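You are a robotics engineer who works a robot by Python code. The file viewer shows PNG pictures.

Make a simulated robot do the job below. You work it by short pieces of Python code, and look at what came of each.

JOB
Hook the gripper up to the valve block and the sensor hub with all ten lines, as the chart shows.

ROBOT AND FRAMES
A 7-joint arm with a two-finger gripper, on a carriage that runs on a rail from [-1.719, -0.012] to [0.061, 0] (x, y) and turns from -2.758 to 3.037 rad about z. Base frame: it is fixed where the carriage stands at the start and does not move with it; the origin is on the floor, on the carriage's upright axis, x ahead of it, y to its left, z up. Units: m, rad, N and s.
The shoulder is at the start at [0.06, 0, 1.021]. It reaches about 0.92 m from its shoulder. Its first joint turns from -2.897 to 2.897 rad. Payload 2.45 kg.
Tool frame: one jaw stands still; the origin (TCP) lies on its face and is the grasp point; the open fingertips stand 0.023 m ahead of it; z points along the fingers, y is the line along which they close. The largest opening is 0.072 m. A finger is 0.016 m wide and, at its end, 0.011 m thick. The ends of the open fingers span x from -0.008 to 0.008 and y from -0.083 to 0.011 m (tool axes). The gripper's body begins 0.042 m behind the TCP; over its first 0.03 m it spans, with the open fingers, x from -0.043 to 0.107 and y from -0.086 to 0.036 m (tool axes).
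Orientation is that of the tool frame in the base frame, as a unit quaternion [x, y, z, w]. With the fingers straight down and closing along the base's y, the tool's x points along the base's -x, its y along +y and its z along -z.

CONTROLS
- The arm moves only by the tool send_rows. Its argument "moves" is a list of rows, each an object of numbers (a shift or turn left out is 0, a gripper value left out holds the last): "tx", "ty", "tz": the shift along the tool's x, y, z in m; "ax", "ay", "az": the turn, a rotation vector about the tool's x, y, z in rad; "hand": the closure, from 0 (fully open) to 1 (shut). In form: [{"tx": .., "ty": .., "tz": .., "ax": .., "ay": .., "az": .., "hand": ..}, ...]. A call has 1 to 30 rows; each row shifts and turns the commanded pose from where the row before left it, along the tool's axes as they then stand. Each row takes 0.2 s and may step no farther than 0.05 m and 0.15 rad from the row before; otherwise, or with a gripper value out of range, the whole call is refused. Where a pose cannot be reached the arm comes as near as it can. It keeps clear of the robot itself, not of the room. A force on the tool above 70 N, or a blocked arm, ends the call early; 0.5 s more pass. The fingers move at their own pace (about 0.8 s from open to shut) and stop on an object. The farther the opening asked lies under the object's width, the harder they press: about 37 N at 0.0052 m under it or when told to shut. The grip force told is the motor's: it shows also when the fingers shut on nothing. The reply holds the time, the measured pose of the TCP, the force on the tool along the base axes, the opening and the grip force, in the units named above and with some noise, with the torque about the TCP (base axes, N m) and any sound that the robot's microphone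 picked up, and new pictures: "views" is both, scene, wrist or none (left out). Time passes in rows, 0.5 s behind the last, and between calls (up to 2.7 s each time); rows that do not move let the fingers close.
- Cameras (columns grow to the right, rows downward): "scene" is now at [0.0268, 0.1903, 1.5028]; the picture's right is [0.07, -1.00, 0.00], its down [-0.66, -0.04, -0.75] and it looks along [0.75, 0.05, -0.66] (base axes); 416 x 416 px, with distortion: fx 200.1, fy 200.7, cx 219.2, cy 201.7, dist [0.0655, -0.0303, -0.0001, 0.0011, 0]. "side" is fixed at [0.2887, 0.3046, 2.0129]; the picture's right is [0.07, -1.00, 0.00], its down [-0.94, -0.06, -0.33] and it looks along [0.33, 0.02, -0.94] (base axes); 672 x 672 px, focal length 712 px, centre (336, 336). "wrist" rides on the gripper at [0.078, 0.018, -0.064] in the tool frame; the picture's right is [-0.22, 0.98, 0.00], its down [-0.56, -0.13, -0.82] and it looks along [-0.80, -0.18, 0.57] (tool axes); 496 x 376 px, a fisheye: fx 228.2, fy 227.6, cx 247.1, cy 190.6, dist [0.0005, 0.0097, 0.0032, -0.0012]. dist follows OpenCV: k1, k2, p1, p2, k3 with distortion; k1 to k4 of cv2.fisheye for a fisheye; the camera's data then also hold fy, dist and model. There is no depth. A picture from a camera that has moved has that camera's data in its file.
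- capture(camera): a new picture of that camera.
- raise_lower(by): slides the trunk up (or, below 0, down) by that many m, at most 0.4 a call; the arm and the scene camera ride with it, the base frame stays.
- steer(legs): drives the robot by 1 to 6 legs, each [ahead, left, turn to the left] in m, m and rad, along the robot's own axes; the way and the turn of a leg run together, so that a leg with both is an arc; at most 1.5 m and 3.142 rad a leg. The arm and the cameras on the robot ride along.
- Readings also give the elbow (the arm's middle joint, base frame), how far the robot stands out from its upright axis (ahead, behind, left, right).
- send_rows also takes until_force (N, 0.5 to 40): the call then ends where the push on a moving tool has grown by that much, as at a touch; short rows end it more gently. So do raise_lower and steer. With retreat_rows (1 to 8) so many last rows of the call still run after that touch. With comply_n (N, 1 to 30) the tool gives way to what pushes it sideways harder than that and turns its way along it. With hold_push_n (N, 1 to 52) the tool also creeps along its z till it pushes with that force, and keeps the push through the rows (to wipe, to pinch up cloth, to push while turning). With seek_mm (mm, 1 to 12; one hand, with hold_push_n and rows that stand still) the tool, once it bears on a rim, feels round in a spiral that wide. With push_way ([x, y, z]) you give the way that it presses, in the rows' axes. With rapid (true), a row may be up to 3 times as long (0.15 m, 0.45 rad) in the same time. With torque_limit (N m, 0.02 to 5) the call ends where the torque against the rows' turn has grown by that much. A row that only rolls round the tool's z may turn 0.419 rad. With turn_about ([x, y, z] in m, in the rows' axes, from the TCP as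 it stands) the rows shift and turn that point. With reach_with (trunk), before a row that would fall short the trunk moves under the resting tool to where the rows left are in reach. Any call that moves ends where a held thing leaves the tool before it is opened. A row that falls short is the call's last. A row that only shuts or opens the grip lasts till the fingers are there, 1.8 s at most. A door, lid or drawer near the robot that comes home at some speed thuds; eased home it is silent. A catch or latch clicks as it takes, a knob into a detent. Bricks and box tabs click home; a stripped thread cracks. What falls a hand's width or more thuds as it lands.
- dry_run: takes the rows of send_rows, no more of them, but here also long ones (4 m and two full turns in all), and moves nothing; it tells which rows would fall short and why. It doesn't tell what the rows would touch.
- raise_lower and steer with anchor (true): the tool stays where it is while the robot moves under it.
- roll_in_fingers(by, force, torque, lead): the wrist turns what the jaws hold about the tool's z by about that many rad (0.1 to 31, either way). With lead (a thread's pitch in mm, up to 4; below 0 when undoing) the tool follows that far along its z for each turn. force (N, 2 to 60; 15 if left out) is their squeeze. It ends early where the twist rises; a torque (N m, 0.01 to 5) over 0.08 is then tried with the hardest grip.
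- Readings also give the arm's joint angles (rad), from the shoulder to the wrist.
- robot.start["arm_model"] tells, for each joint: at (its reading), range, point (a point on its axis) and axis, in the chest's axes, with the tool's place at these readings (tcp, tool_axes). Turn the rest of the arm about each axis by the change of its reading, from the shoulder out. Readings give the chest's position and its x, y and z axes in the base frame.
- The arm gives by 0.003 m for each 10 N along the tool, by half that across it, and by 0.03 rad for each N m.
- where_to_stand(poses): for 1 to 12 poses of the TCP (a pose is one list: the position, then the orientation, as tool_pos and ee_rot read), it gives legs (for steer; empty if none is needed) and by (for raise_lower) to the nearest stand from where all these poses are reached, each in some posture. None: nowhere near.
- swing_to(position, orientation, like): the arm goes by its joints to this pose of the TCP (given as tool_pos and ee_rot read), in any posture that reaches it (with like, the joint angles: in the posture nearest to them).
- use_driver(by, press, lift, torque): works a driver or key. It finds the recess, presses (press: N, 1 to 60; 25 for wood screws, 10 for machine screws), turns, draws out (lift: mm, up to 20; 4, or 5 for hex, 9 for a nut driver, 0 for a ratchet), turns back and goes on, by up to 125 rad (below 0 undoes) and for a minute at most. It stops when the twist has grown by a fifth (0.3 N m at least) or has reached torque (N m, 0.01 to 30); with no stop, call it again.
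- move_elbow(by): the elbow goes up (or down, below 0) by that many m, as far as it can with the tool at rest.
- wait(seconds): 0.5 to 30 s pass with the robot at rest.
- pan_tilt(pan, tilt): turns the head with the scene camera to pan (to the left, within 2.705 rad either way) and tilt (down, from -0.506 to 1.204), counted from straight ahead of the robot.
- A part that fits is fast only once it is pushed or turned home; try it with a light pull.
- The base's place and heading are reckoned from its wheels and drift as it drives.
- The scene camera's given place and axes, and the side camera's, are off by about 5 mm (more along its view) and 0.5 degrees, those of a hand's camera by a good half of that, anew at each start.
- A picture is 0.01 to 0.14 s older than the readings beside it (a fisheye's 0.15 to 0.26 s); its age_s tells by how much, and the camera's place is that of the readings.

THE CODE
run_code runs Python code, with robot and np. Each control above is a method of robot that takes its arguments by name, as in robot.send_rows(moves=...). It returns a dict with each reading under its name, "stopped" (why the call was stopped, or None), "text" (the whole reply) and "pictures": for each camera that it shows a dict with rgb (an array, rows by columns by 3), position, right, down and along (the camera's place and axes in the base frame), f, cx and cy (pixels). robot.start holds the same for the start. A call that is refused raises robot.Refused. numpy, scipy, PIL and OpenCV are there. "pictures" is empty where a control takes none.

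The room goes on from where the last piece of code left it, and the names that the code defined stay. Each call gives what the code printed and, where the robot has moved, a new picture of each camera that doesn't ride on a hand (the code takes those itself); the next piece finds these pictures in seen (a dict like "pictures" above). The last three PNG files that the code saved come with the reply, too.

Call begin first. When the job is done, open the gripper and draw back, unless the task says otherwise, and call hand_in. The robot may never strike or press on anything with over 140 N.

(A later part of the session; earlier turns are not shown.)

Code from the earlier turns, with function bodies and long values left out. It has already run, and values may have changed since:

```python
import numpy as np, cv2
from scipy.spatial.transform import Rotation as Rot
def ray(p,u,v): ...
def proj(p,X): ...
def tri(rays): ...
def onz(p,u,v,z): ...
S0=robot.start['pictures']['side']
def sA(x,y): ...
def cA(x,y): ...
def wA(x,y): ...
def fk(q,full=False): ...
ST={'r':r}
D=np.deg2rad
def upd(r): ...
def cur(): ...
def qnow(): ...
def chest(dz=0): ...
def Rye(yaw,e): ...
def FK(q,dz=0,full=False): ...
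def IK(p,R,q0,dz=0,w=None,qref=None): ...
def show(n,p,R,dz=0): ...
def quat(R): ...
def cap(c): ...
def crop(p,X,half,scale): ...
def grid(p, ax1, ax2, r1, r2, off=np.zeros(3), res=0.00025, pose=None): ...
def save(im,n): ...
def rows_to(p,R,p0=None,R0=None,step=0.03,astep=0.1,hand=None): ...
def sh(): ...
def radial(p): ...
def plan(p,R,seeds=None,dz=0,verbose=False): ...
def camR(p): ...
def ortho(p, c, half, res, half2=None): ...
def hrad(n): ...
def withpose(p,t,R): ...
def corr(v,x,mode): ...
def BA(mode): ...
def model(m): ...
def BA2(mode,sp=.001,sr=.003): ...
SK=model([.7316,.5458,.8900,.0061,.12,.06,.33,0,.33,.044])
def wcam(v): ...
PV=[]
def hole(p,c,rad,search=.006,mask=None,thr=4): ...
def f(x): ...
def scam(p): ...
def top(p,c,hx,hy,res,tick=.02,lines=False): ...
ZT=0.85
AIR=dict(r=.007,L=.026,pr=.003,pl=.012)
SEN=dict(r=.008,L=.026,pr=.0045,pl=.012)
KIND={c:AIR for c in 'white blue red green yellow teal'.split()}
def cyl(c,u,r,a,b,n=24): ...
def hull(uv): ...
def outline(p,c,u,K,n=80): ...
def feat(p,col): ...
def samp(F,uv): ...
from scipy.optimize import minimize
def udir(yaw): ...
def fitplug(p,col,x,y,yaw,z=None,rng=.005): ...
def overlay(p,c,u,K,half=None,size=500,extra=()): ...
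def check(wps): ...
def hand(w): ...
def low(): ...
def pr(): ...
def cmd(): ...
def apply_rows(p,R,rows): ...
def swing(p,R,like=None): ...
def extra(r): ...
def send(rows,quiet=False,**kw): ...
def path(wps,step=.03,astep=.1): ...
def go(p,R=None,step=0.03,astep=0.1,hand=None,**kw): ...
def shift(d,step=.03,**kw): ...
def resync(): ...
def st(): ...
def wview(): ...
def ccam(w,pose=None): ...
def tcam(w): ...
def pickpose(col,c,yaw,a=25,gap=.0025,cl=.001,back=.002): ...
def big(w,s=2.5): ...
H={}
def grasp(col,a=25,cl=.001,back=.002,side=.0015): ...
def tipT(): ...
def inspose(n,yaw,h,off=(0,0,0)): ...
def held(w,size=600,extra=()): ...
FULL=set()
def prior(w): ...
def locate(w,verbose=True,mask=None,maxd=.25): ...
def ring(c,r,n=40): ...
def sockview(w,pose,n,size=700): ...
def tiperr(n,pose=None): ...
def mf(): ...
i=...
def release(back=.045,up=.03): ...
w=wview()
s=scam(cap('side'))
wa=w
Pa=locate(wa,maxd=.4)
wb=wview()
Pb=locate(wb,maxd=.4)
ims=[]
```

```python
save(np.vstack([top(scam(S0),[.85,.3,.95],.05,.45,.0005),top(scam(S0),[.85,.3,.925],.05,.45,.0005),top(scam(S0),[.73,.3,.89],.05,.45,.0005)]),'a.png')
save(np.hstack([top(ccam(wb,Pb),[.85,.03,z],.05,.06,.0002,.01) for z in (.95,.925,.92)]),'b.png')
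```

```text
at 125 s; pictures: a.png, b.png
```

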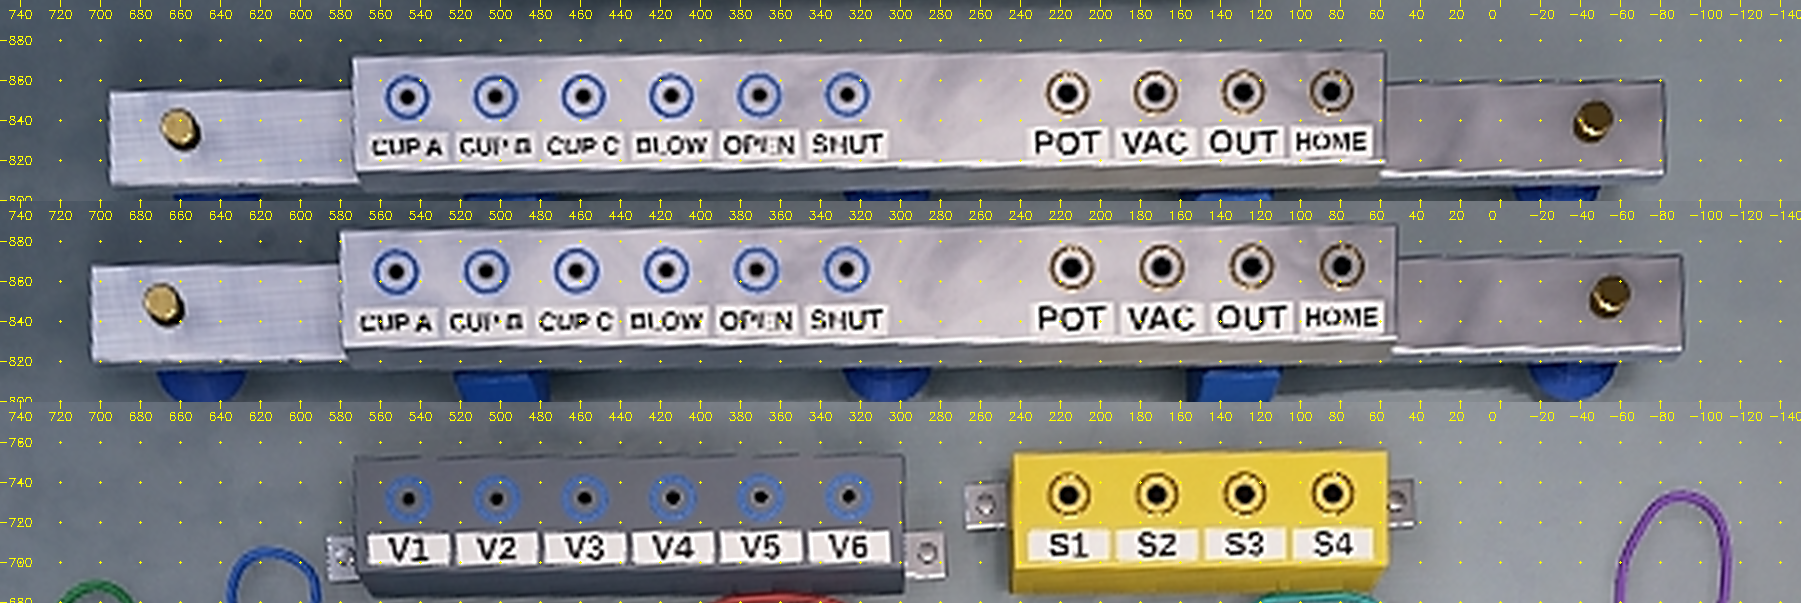

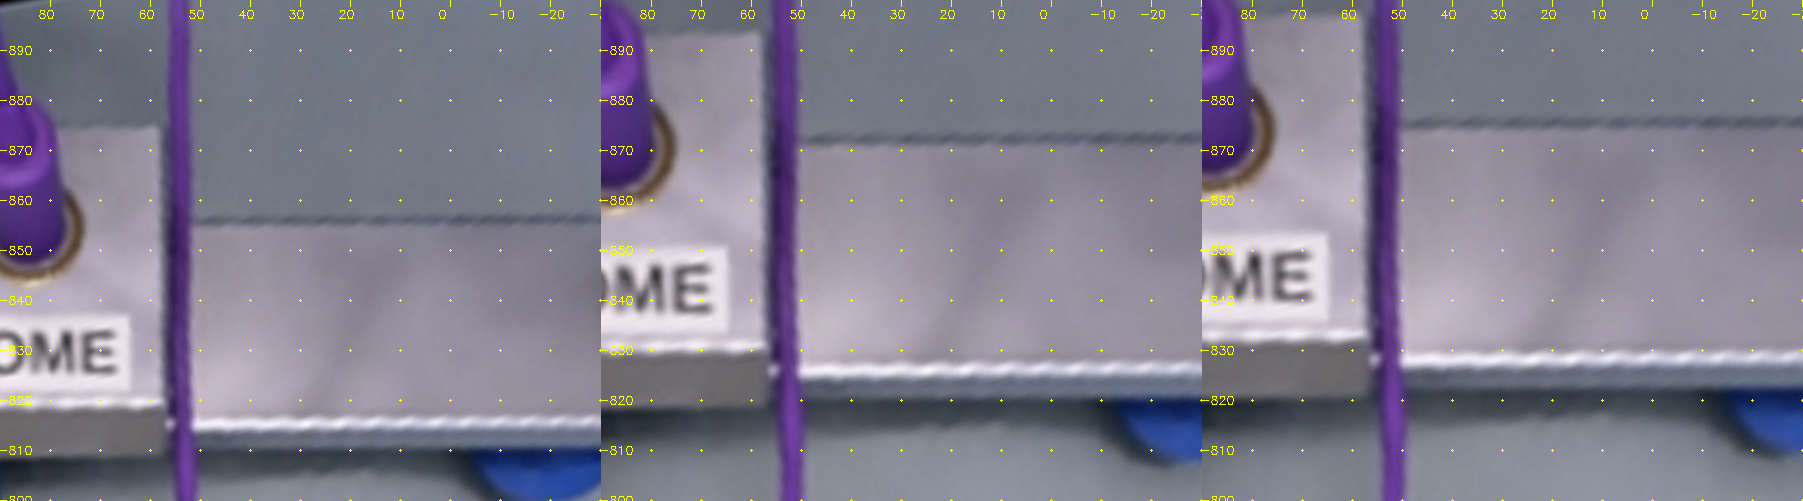

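```python
def boxpts(x,y,z,d=.006):
    g=[np.linspace(a,b,max(2,int(np.ceil((b-a)/d))+1)) for a,b in (x,y,z)]
    G=np.stack(np.meshgrid(*g,indexing='ij'),-1); m=np.zeros(G.shape[:3],bool); m[[0,-1]]=1; m[:,[0,-1]]=1; m[:,:,[0,-1]]=1
    return G[m]
def cylz(r,z0,z1): 
    a=np.linspace(0,6.28,32); return np.array([[r*np.cos(t),r*np.sin(t),z] for t in a for z in np.arange(z0,z1+1e-4,.008)])
PARTS=dict(housing=boxpts((-.024,.024),(-.079,.030),(-.082,-.044)),motor=boxpts((-.043,-.02),(-.025,.025),(-.088,-.048)),flange=cylz(.036,-.125,-.08),wrist=np.vstack([cylz(.045,-.16,-.12),cylz(.057,-.22,-.16)]),
  cam=np.vstack([boxpts((.074,.1),(.004,.036),(-.089,-.06)),boxpts((.1,.107),(.008,.032),(-.074,-.066)),boxpts((.03,.08),(.005,.02),(-.1,-.075))]))
ENV=dict(valve=((.696,.754),(.298,.573),(.8,.89)),hub=((.698,.756),(.056,.244),(.8,.89)),bar=((.816,.875),(.056,.574),(.918,.95)),plate=((.820,.872),(-.092,.705),(.916,.927)),
  sup1=((.815,.875),(.108,.155),(.8,.92)),sup2=((.812,.875),(.475,.525),(.8,.92)),cup1=((.822,.874),(-.078,-.028),(.8,.942)),cup2=((.818,.87),(.642,.692),(.8,.942)),cup3=((.82,.87),(.285,.335),(.8,.92)),
  tab1=((.73,.757),(.034,.056),(.8,.856)),tab2=((.72,.747),(.244,.267),(.8,.856)),tab3=((.695,.722),(.276,.298),(.8,.856)),tab4=((.695,.722),(.573,.596),(.8,.856)),chart=((.965,1.1),(.06,.54),(.85,1.4)))
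def clearance(p,R,w=.025,skip=(),top=3):
    parts=dict(PARTS); parts['fix']=boxpts((-.008,.008),(0,.012),(-.044,.023),.004); parts['mov']=boxpts((-.008,.008),(-w-.012,-w),(-.044,.023),.004)
    out=[]
    for k,Pp in parts.items():
        X=Pp@R.T+p
        if k not in('fix','mov'): out.append((X[:,2].min()-ZT,k,'table'))
        for e,b in ENV.items():
            b=np.array(b); d=np.maximum(b[:,0]-X,X-b[:,1]); dd=np.linalg.norm(np.maximum(d,0),axis=1)+np.minimum(d.max(1),0); out.append((dd.min(),k,e))
        for n in FULL:
            if n in skip: continue
            d=np.stack([np.hypot(*(X[:,:2]-SK[n][:2]).T)-.008,X[:,2]-SK[n][2]-.04],1); out.append(((np.linalg.norm(np.maximum(d,0),axis=1)+np.minimum(d.max(1),0)).min(),k,n))
    out.sort(); return [(round(float(a)*1e3,1),b,c) for a,b,c in out[:top]]
def pickpose(col,c,yaw,a=25,gap=.0025,cl=.001,back=.002):
    K=KIND[col]; R=Rye(yaw,90+a); zg=.023-(K['r']-cl-.008*abs(np.sin(D(a))))/np.cos(D(a))
    g=c-udir(yaw)*back
    return g-R@np.array([0,-(K['r']+gap),zg]),R
c=np.array([.769,.0343,.858])
for a,b in ((25,.002),(0,-.009),(-15,-.009),(-25,-.009)): print(a,clearance(*pickpose('purple',c,91,a=a,back=b),w=.022))
print(clearance(*pickpose('purple',np.array([.745,-.02,.858]),80)))
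p,R=pickpose('purple',c,91,a=-15,back=-.009)
q,ep,er=plan(p+[0,0,.15],R,seeds=[[.6,.8,-.3,1.3,-2.5,-1.2,-1.]],verbose=True)
```

```text
25 [(-5.0, 'mov', 'tab1'), (-2.2, 'mov', 'hub'), (1.3, 'cam', 'sup1')]
0 [(1.0, 'mov', 'tab1'), (1.6, 'cam', 'bar'), (9.0, 'cam', 'plate')]
-15 [(-0.1, 'mov', 'tab1'), (2.7, 'cam', 'bar'), (9.6, 'housing', 'plate')]
-25 [(1.8, 'mov', 'tab1'), (9.3, 'housing', 'plate'), (9.4, 'flange', 'cup1')]
[(0.2, 'cam', 'sup1'), (2.8, 'cam', 'bar'), (5.7, 'cam', 'plate')]
[ 0.68  0.96 -0.29  0.82 -2.11 -1.74 -1.29] 0.0 0.0 0.29
at 125 s; pictures: none, as the robot has not moved
```

```python
for cc,yw,a in (([.745,-.03],90,25),([.745,-.03],90,20),([.74,-.03],88,20),([.735,-.025],88,20)): print(cc,yw,a,clearance(*pickpose('purple',np.r_[cc,.858],yw,a=a)))
p,R=pickpose('purple',c,91,a=-25,back=-.010)
go([.68,.02,1.12],Rye(40,50),hand=hand(.022))
q,ep,er=plan(p+[-.03,-.02,.2],R,seeds=[[.6,.8,-.3,1.3,-2.5,-1.2,-1.]],verbose=True)
swing(p+[-.03,-.02,.2],R,q); st()
go(p+[-.01,-.01,.08]); go(p+[0,0,.02],until_force=5); st(); w1=wview(); P1=locate(w1,maxd=.4)
print(fitplug(ccam(w1),'purple',*c[:2],88)); save(np.hstack([overlay(ccam(w1),c,udir(88),SEN,size=752),big(w1,2)]),'a.png')
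```

```text
[0.745, -0.03] 90 25 [(3.5, 'cam', 'hub'), (23.5, 'cam', 'sup1'), (24.5, 'cam', 'bar')]
[0.745, -0.03] 90 20 [(8.3, 'cam', 'hub'), (24.5, 'cam', 'bar'), (24.6, 'cam', 'sup1')]
[0.74, -0.03] 88 20 [(8.0, 'cam', 'hub'), (24.9, 'cam', 'bar'), (25.3, 'cam', 'sup1')]
[0.735, -0.025] 88 20 [(7.5, 'cam', 'hub'), (29.2, 'cam', 'sup1'), (29.9, 'cam', 'bar')]
[ 0.75  0.87 -0.28  0.9  -1.91 -1.87 -1.32] 0.0 0.0 0.28
cmd [ 0.7498 -0.0035  1.0752] err [-0.   0.3  0.6] q [ 0.76  0.86 -0.26  0.89 -1.93 -1.87 -1.31] F [-0.2, 0.4, 0.6] open 0.0226 0.1 elb [0.44 0.   1.26] ch 1.0201
cmd [0.7798 0.0165 0.8952] err [-0.3  0.9 -0. ] q [ 0.7   1.11 -0.32  0.96 -1.95 -1.53 -1.6 ] F [0.2, 0.2, -0.5] open 0.0226 0.0 elb [0.48 0.02 1.17] ch 1.0201
locate ['S4'] [0.01] true-cmd [-0.5  1.2  0.6] [ 1.3 -4.6 -1.6]
(array([0.7678, 0.0336, 0.858 ]), np.float64(90.47430901676562), np.float64(0.21021951383788212))
at 135 s; pictures: scene, side, a.png
```

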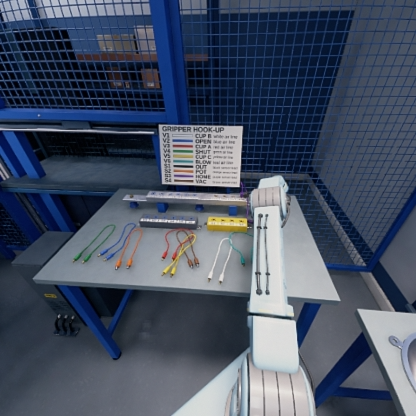

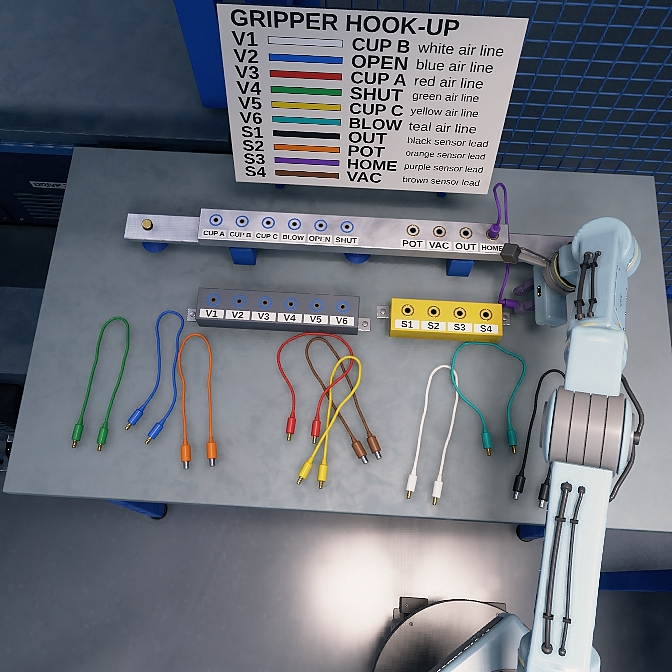

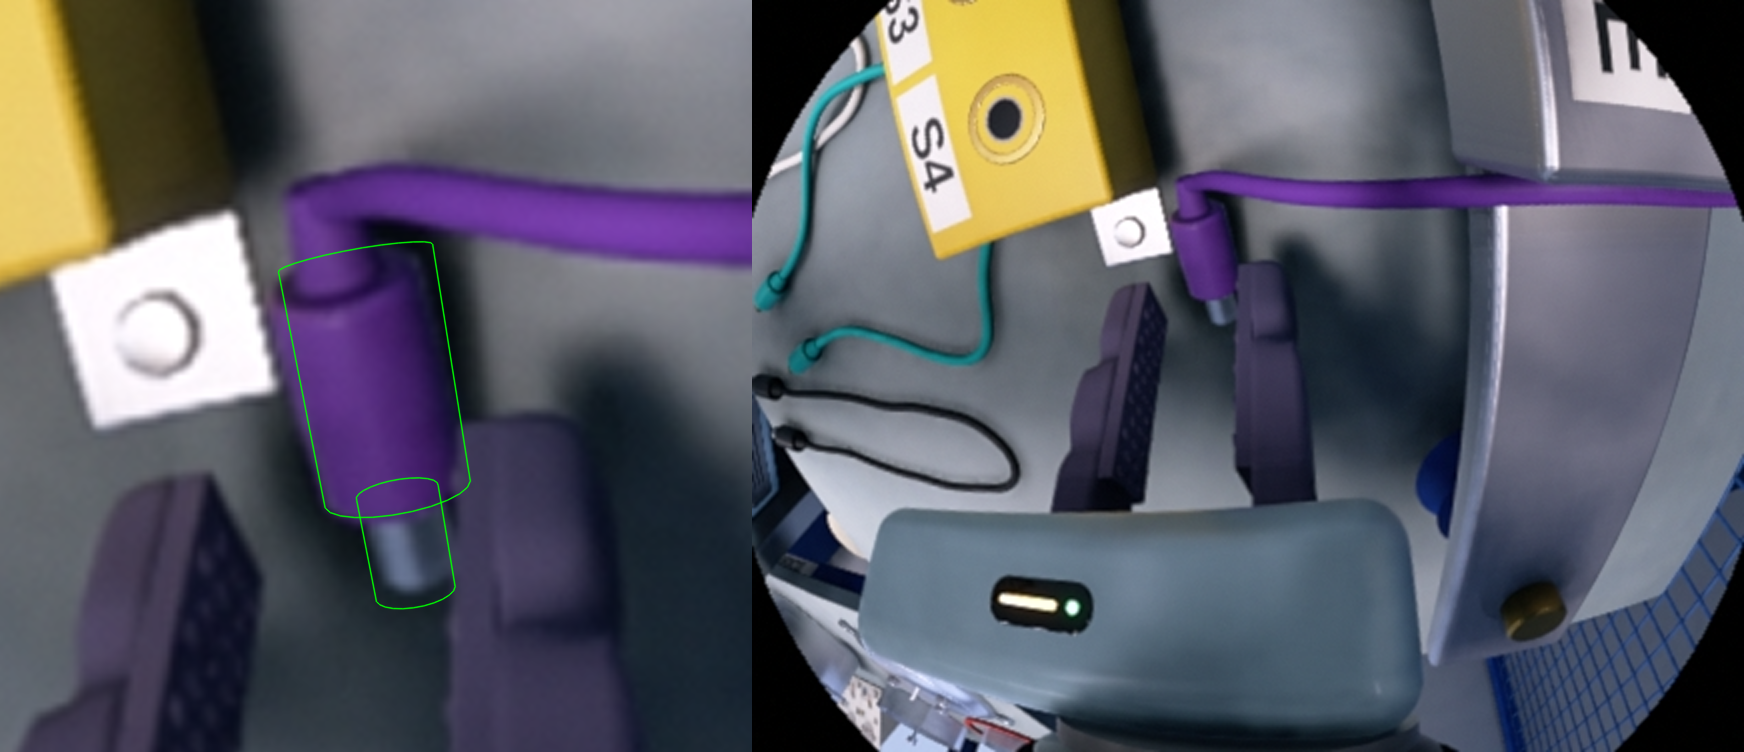

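```python
def bodypts(c,u,K,n=48): return np.vstack([cyl(c,u,K['r'],-K['L']/2+.0015,K['L']/2-.0015,n),cyl(c,u,K['r']-.0012,-K['L']/2,K['L']/2,n)])
def outline(p,c,u,K,n=80):
    h=hull(proj(p,bodypts(c,u,K))); h=np.vstack([h,h[:1]]).astype(float)
    s=np.r_[0,np.cumsum(np.linalg.norm(np.diff(h,axis=0),axis=1))]; t=np.linspace(0,s[-1],n,endpoint=False)
    pts=np.stack([np.interp(t,s,h[:,0]),np.interp(t,s,h[:,1])],1); tg=np.roll(pts,-1,0)-np.roll(pts,1,0); nr=np.stack([tg[:,1],-tg[:,0]],1); nr/=np.linalg.norm(nr,axis=1)[:,None]
    nr*=np.sign(((pts-pts.mean(0))*nr).sum(1))[:,None]
    return pts,nr
def overlay(p,c,u,K,half=None,size=500,extra=()):
    uv=proj(p,c)[0]; half=half or .04*p['f']/np.linalg.norm(c-p['position']); sc=size/2/half
    M=np.array([[sc,0,-sc*(uv[0]-half)],[0,sc,-sc*(uv[1]-half)]]); im=cv2.warpAffine(p['rgb'],M,(size,size),flags=cv2.INTER_CUBIC)
    for X in (bodypts(c,u,K),cyl(c,u,K['pr'],K['L']/2,K['L']/2+K['pl']),cyl(c,u,.003,-K['L']/2-.0101,-K['L']/2-.01)):
        h=(hull(proj(p,X))-uv+half)*sc; cv2.polylines(im,[np.round(h*16).astype(np.int32)],True,(0,255,0),1,cv2.LINE_AA,4)
    for X in extra:
        h=(proj(p,X)-uv+half)*sc; cv2.polylines(im,[np.round(h*16).astype(np.int32)],True,(255,255,0),1,cv2.LINE_AA,4)
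    return im
def udir(yaw,tilt=0): return -np.array([np.cos(D(yaw))*np.cos(D(tilt)),np.sin(D(yaw))*np.cos(D(tilt)),np.sin(D(tilt))])
def fit5(cams,col,c,yaw,tilt=0,show=None,size=500):
    K=KIND[col]; Fs=[feat(p,col) for p in cams]; ds=[max(.8,.0008*p['f']/np.linalg.norm(c-p['position'])) for p in cams]
    def sc(v):
        t=0
        for p,F,d in zip(cams,Fs,ds):
            pts,nr=outline(p,v[:3]*1e-3,udir(v[3]*3,v[4]*3),K); t-=(samp(F,pts-nr*d)-samp(F,pts+nr*d)).mean()
        return t
    best=None
    for dt in (0,8,16):
        v=np.r_[c*1e3+[0,0,dt/5],yaw/3,(tilt+dt)/3]
        s=minimize(sc,v,method='Nelder-Mead',options=dict(initial_simplex=np.vstack([v,v+np.eye(5)*1.5]),xatol=.03,fatol=1e-5,maxfev=800))
        if best is None or s.fun<best.fun: best=s
    v=best.x; c,yaw,tilt=v[:3]*1e-3,v[3]*3,v[4]*3
    print('fit5',c,'yaw %.1f tilt %.1f score %.3f'%(yaw,tilt,-best.fun/len(cams)))
    if show: save(np.hstack([overlay(p,c,udir(yaw,tilt),K,size=size) for p in cams]),show)
    return c,yaw,tilt
fit5([scam(S0),wcam(PV[1])],'purple',np.array([.5425,-.0973,.858]),-8,show='b.png')
c,yaw,tilt=fit5([ccam(wa,Pa),ccam(wb,Pb),ccam(w1,P1),scam(seen['side'])],'purple',np.array([.769,.0343,.858]),89,show='a.png')
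```

```text
fit5 [ 0.5427 -0.0986  0.8549] yaw -9.3 tilt -2.0 score 0.203
fit5 [0.7683 0.0351 0.8616] yaw 88.5 tilt 16.7 score 0.181
at 135 s; pictures: b.png, a.png
```

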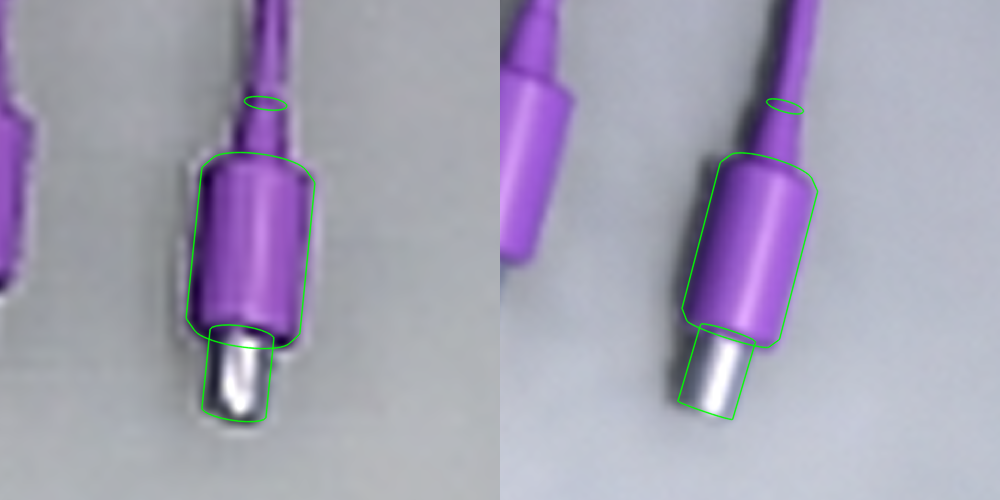

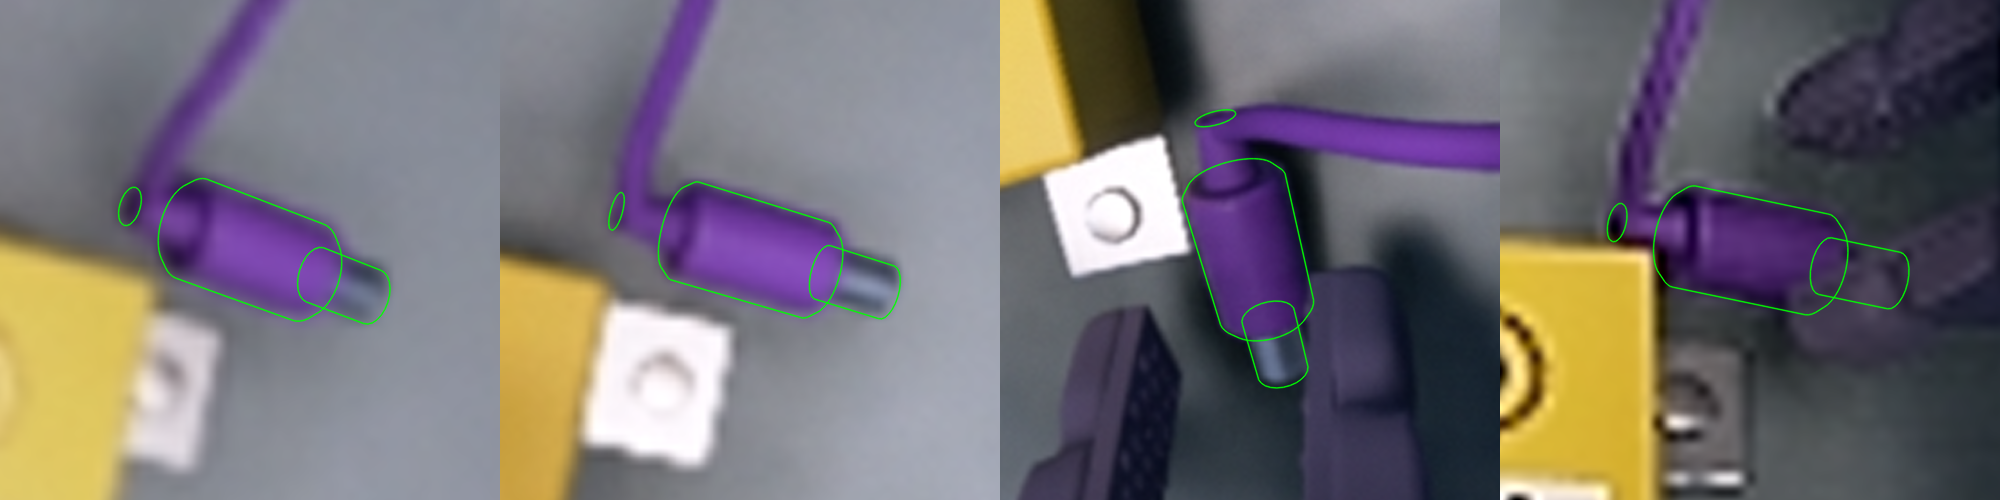

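```python
p,R=pickpose('purple',np.array([.7680,.0340,.858]),90,a=-25,back=-.010)
go(p+[0,0,.015],R); r=go(p,step=.003,until_force=4); st()
p,R=cmd(); go(p+R@[0,-.0015,0]); send([{'hand':1.}]); send([{},{}]); st()
p,R=cmd(); cT=R.T@(np.array([.7683,.0343,.8616])-p); cT[1]=-.0072; uT=R.T@udir(90,17)
def place(cw,yaw,e):
    R=Rye(yaw,e); return np.array(cw)-R@cT,R
send(path([(p+[0,-.01,.012],R),place([.725,-.055,.875],90,82),place([.745,-.03,.868],90,82)],.01),until_force=6); st()
r=go(*place([.745,-.03,.8565],90,82),step=.002,until_force=3); st(); print(cmd()[0]+cmd()[1]@cT)
w=wview(); save(big(w,2),'a.png')
```

```text
cmd [0.7785 0.016  0.8752] err [-0.6  0.3 -1.2] q [ 0.7   1.13 -0.32  0.98 -1.94 -1.49 -1.63] F [0.3, 0.5, 0.4] open 0.0226 0.0 elb [0.49 0.02 1.16] ch 1.0201
cmd [0.777  0.016  0.8752] err [ 0.2  0.6 -0.4] q [ 0.7   1.13 -0.32  0.99 -1.94 -1.48 -1.64] F [-1.0, -0.2, 0.7] open 0.0142 37.0 elb [0.48 0.02 1.16] ch 1.0201
cmd [ 0.7522 -0.0435  0.8864] err [-0.4  0.3 -1.2] q [ 0.61  1.06 -0.52  1.13 -2.11 -1.35 -1.72] F [-0.7, -0.4, -0.8] open 0.0142 37.1 elb [0.47 0.05 1.19] ch 1.0201
cmd [ 0.7522 -0.0435  0.8749] err [-1.9 -0.3 -1.4] q [ 0.61  1.07 -0.52  1.14 -2.1  -1.32 -1.74] F [0.4, -1.3, 2.4] open 0.0142 36.6 elb [0.48 0.05 1.19] ch 1.0202
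[ 0.745  -0.03    0.8565]
at 147 s; pictures: scene, side, a.png
```

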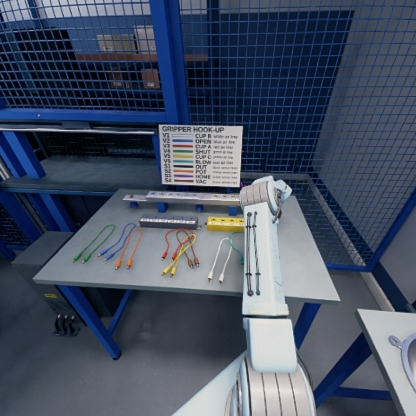

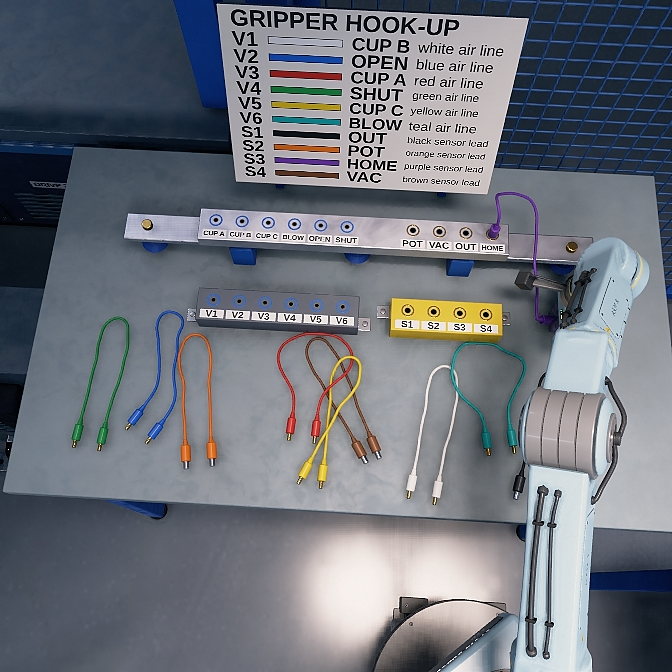

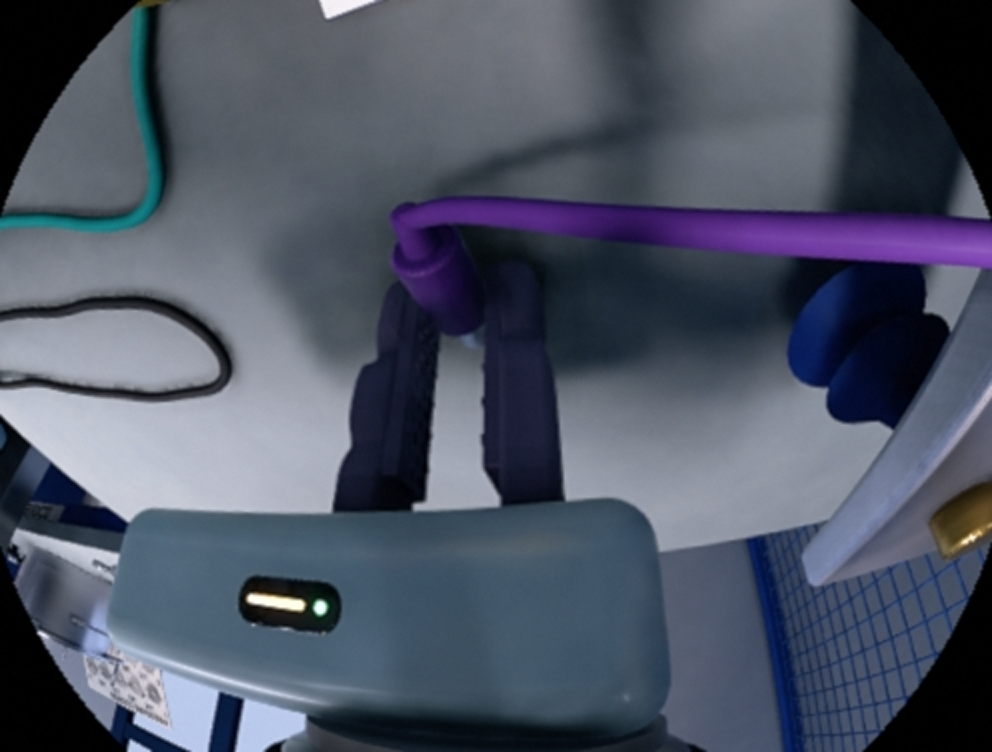

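```python
for K in (AIR,SEN): K['L']=.025; K['pl']=.0125
send([{'hand':hand(.024)}]); p,R=cmd(); go(p+R@[0,.003,0]); shift([0,0,.025],step=.01); w1=wview()
go([.735,-.06,.93],Rye(90,55)); w2=wview(); P2=locate(w2,maxd=.4); s=scam(cap('side'))
c,yaw,tilt=fit5([ccam(w1,prior(w1)),ccam(w2,P2),s],'purple',np.array([.745,-.03,.858]),90,show='a.png',size=600); save(big(w2,2),'b.png')
```

```text
locate [] [] true-cmd [ 0.4 -0.1 -0.6] [ 2.2 -2.8 -3.6]
fit5 [ 0.7434 -0.0271  0.8595] yaw 82.3 tilt 13.3 score 0.212
at 151 s; pictures: scene, side, a.png, b.png
```

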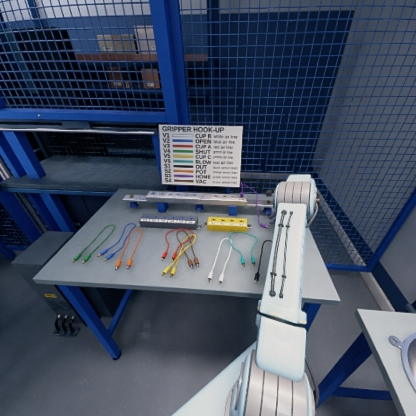

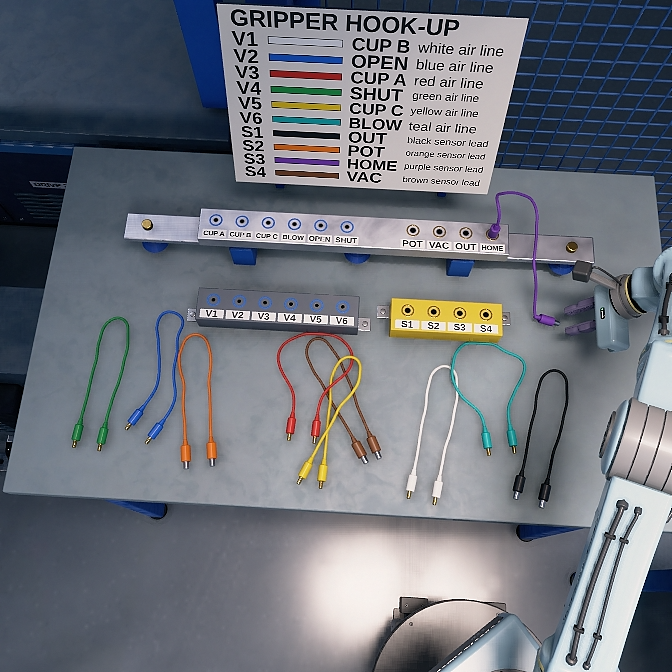

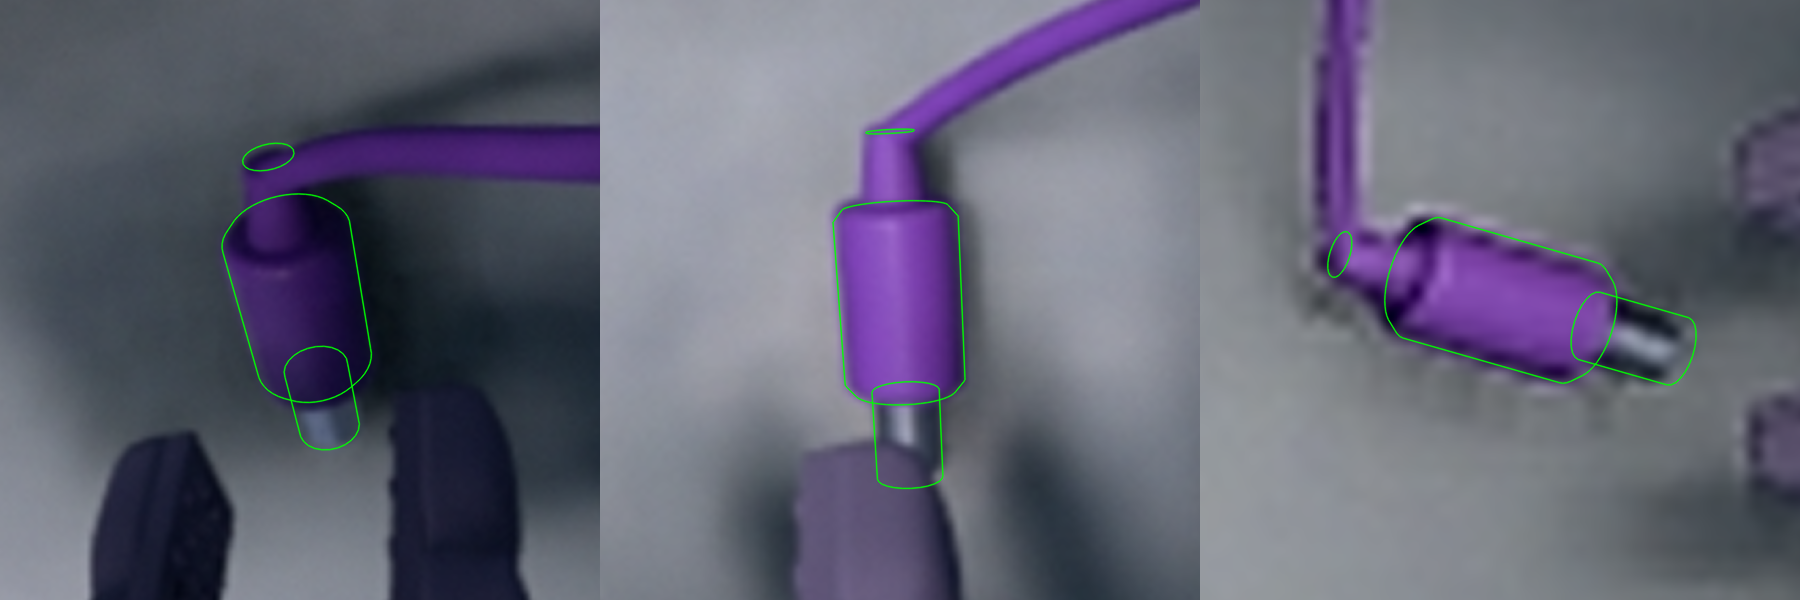

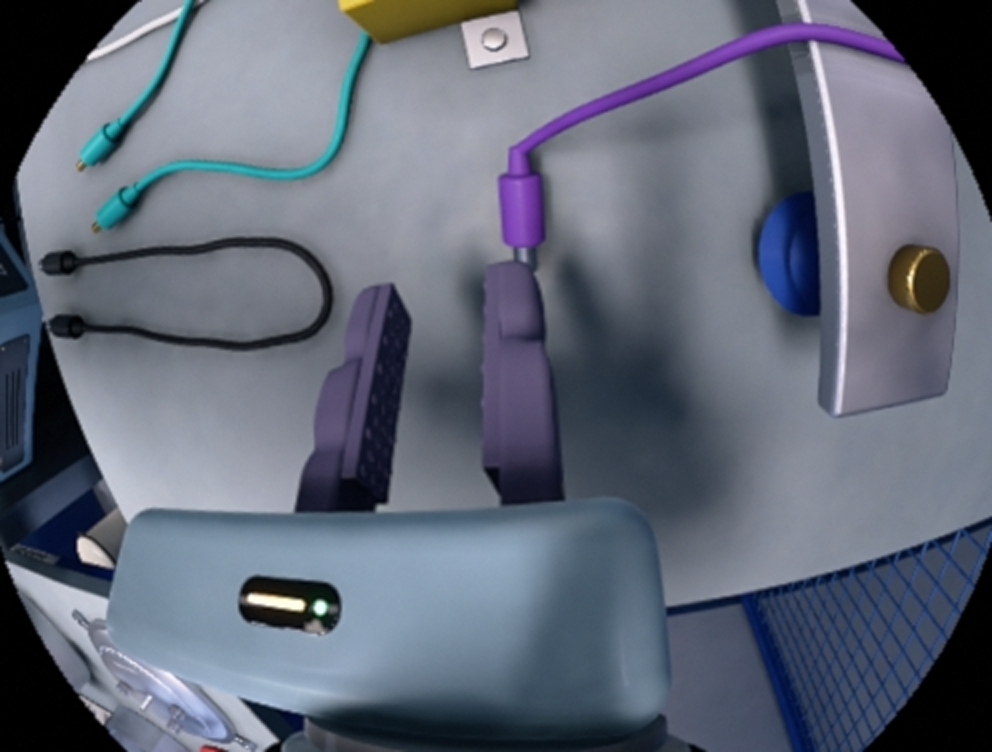

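```python
def pickpose(col,c,yaw,tilt=0,a=25,gap=.0025,cl=.001,back=.002,zmin=.015):
    K=KIND[col]; R=Rye(yaw,90+a-tilt); g=c-udir(yaw,tilt)*back; b=D(a-tilt)
    zg=max(zmin,.023-(g[2]-ZT-cl-.008*abs(np.sin(b)))/np.cos(b))
    return g-R@np.array([0,-(K['r']+gap),zg]),R
def grasp(col,c,u,side=.0015):
    K=KIND[col]; p,R=cmd()
    if side: go(p+R@[0,-side,0])
    r=send([{'hand':1.0}]); r=send([{},{}]); print('open',r['opening'],r['grip_force'],r['wrist_force'])
    p,R=cmd(); cT=R.T@(c-p); cT[1]=-K['r']+.0008; uT=R.T@u; a=np.rad2deg(np.arctan2(uT[2],-uT[0]))
    H.update(col=col,a=a,u=np.array([-np.cos(D(a)),0,np.sin(D(a))]),c=cT,K=K); print('held',cT,a)
c=np.array([.7434,-.0275,.8608]); yaw=82.5; tilt=17
p,R=pickpose('purple',c,yaw,tilt); print(clearance(p,R))
go(p+[0,0,.03],R); go(p,step=.003,until_force=4); st(); w0=wview()
grasp('purple',c,udir(yaw,tilt)); shift([0,0,.03],step=.01); w1=wview()
save(np.hstack([overlay(ccam(w0),c,udir(yaw,tilt),SEN,size=700),held(w1,700)]),'a.png')
```

```text
[(11.4, 'cam', 'bar'), (15.9, 'cam', 'plate'), (27.6, 'cam', 'sup1')]
cmd [ 0.7543 -0.0249  0.8762] err [-0.1  1.8 -0.5] q [ 0.43  1.11 -0.7   1.15 -2.25 -1.25 -1.47] F [0.7, -0.4, 0.6] open 0.0233 0.0 elb [0.48 0.12 1.18] ch 1.0201
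open 0.0147 37.1 [-0.4, -0.6, 0.3]
held [-0.0018 -0.0072  0.0158] 25.00000000000005
at 160 s; pictures: scene, side, a.png
```

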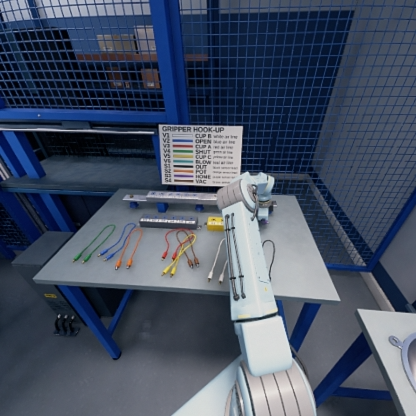

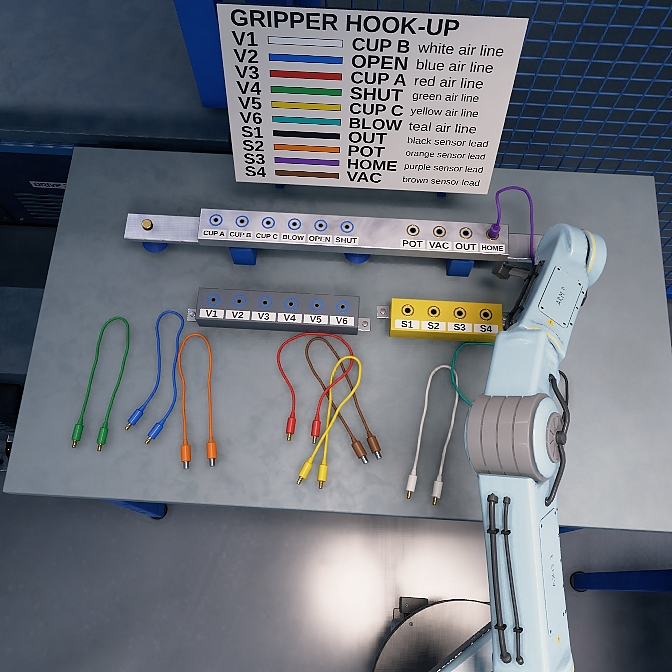

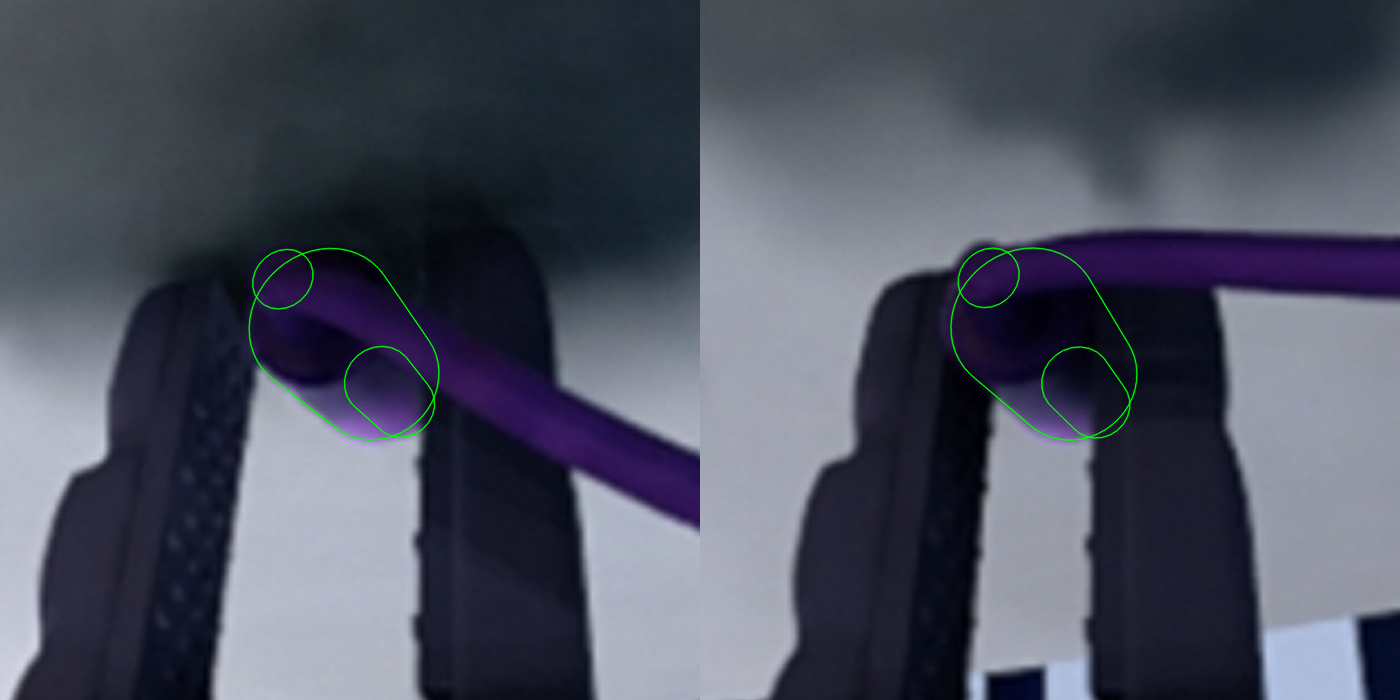

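```python
p,R=inspose('S3',30,.03); print(clearance(*inspose('S3',30,-.012),w=.015))
wps=[([.725,-.01,.96],Rye(65,75)),([.71,.05,.985],Rye(45,45)),(p,R)]
if check(wps):
    send(path(wps,.02,.08)); st(); w=wview(); P_=locate(w,maxd=.4); print(tiperr('S3',P_))
    save(np.hstack([sockview(w,P_,'S3',752),big(w,2)]),'a.png')
```

```text
[(4.4, 'fix', 'hub'), (4.4, 'mov', 'hub'), (13.2, 'motor', 'hub')]
every row is in reach
cmd [0.726  0.1148 0.9533] err [ 0.1  1.  -1.5] q [ 0.53  0.74 -0.23  1.94 -0.51 -0.99 -2.4 ] F [-0.2, 0.0, 0.4] open 0.0147 36.8 elb [0.4  0.07 1.29] ch 1.0202
locate ['V4', 'V5', 'S1', 'S4'] [0.08 0.11 0.03 0.01] true-cmd [-0.2  0.3 -1.6] [ 1.4  0.7 -0.9]
[-0.2  0.4 28.5]
at 165 s; pictures: scene, side, a.png
```

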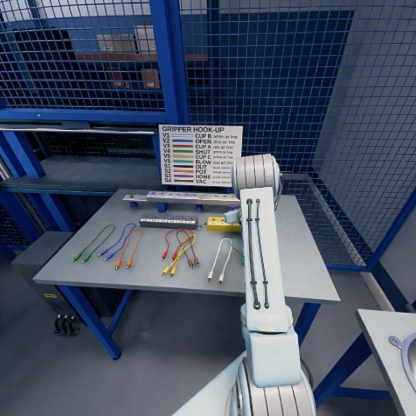

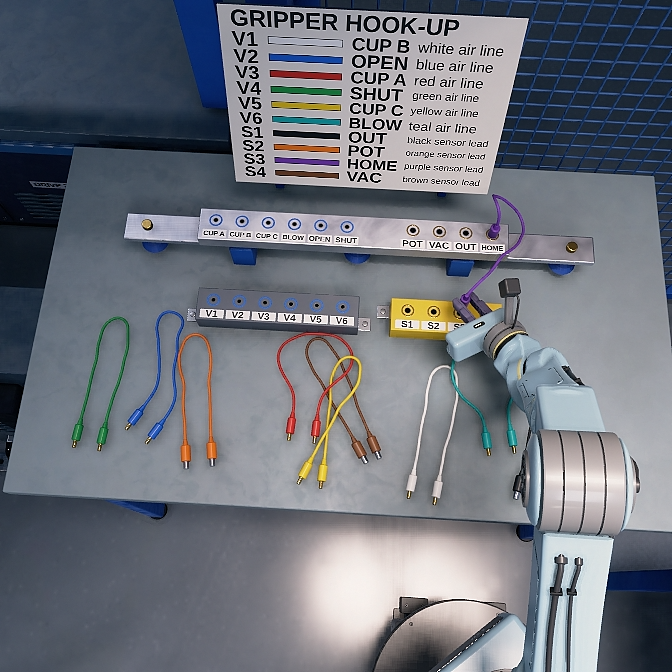

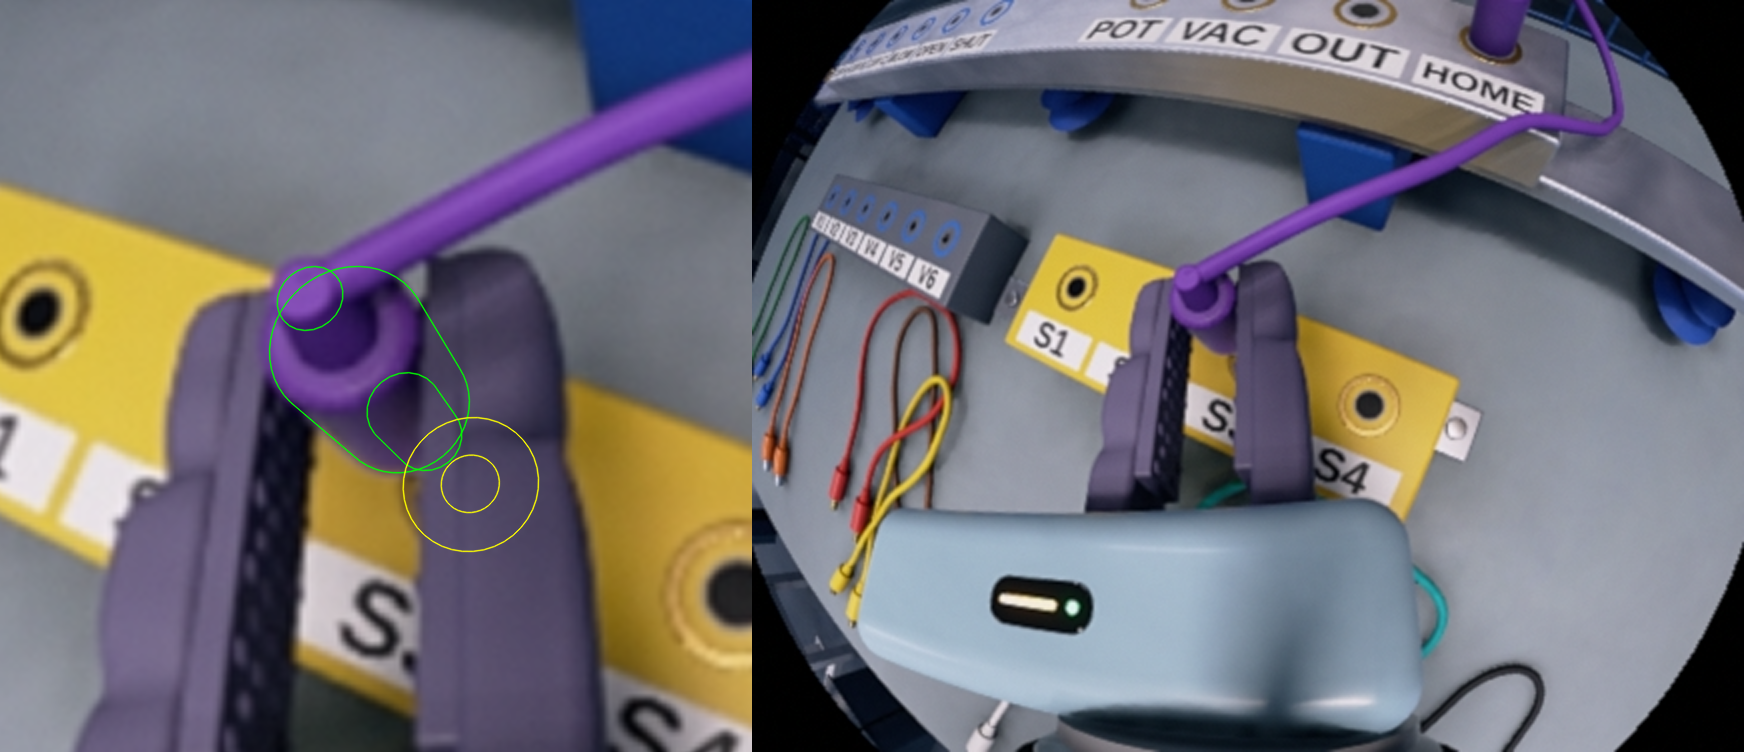

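```python
LOG=[]
def headoff(yaw,f,l=0): return np.array([f*np.cos(D(yaw))-l*np.sin(D(yaw)),f*np.sin(D(yaw))+l*np.cos(D(yaw)),0])
def inhead(e,yaw): return np.array([e[0]*np.cos(D(yaw))+e[1]*np.sin(D(yaw)),-e[0]*np.sin(D(yaw))+e[1]*np.cos(D(yaw)),e[2]]).round(1)
def fuse(P_,k=1.):
    p,R=cmd(); ST['cmd']=(p+k*(P_[0]-p),Rot.from_rotvec(k*.7*Rot.from_matrix(P_[1]@R.T).as_rotvec()).as_matrix()@R)
def aim(n,yaw,f=.001,l=0):
    off=headoff(yaw,f,l)
    go(*inspose(n,yaw,.010,off),step=.008,until_force=5); w=wview(); P_=locate(w,maxd=.35); fuse(P_,.8)
    go(*inspose(n,yaw,.005,off),step=.004,until_force=5); w=wview(); P_=locate(w,maxd=.35); fuse(P_,.5)
    go(*inspose(n,yaw,.004,off),step=.004); return w,P_
def push(n,yaw,F=15,seek=3):
    r=shift([0,0,-.019],step=.001,until_force=6,quiet=True); x=extra(r); snap='snap' in x or 'click' in x
    print('touch',inhead(tiperr(n),yaw),r['wrist_force'],x[:40])
    r=send([{}]*10,hold_push_n=F,seek_mm=seek,push_way=[float(a) for a in H['u']]); snap|='snap' in extra(r) or 'click' in extra(r)
    w=wview(); P_=locate(w,maxd=.35,verbose=False); e=inhead(tiperr(n,P_),yaw); print('seated',e,inhead(tiperr(n),yaw),'snap',snap); st()
    return snap,e,w,P_
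def pulltest(n):
    F0=mf(); z0=tiperr(n)[2]; ok=False
    for i in range(5):
        shift([0,0,.001]); F=mf()
        if F[2]<-3.5: ok=True; break
    print('pull',F0,'->',F,'after',i+1,'mm; tip z',z0,tiperr(n)[2],'HOLDS' if ok else 'LOOSE')
    if ok: shift([0,0,-.0015])
    return ok
w,P_=aim('S3',30); snap,e,w2,P2=push('S3',30)
save(np.hstack([sockview(w,P_,'S3'),sockview(w2,P2,'S3')]),'a.png')
if snap: pulltest('S3')
```

```text
locate ['V5', 'V6', 'S1', 'S4'] [0.03 0.06 0.06 0.03] true-cmd [-1.  -0.2  0. ] [ 0.9  0.1 -0.6]
locate ['V5', 'V6', 'S1', 'S4'] [0.03 0.05 0.03 0.02] true-cmd [-0.9  0.   0.1] [ 0.9 -1.  -0.5]
touch [ 1.   0.2 -3. ] [-1.8, -1.9, 0.0] stopped in row 9: the force on the tool 
  > the tool went since the first touch: [-0.001, -0.0012, -0.0069] | heard: snap | stopped in row 10: it sank and bears again, or is held from two sides; the commanded pose is now the measured one
seated [  0.7  -0.6 -12.1] [  0.6  -1.2 -11.9] snap True
cmd [0.726  0.1127 0.9106] err [0. 0. 0.] q [ 0.56  0.84 -0.2   1.94 -0.39 -1.14 -2.44] F [-2.3, -0.5, 3.7] open 0.0147 37.0 elb [0.43 0.07 1.26] ch 1.0201
pull [-2.41 -0.45  2.87] -> [-1.45 -0.46 -8.09] after 3 mm; tip z -11.9 -11.8 HOLDS
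at 180 s; pictures: scene, side, a.png
```

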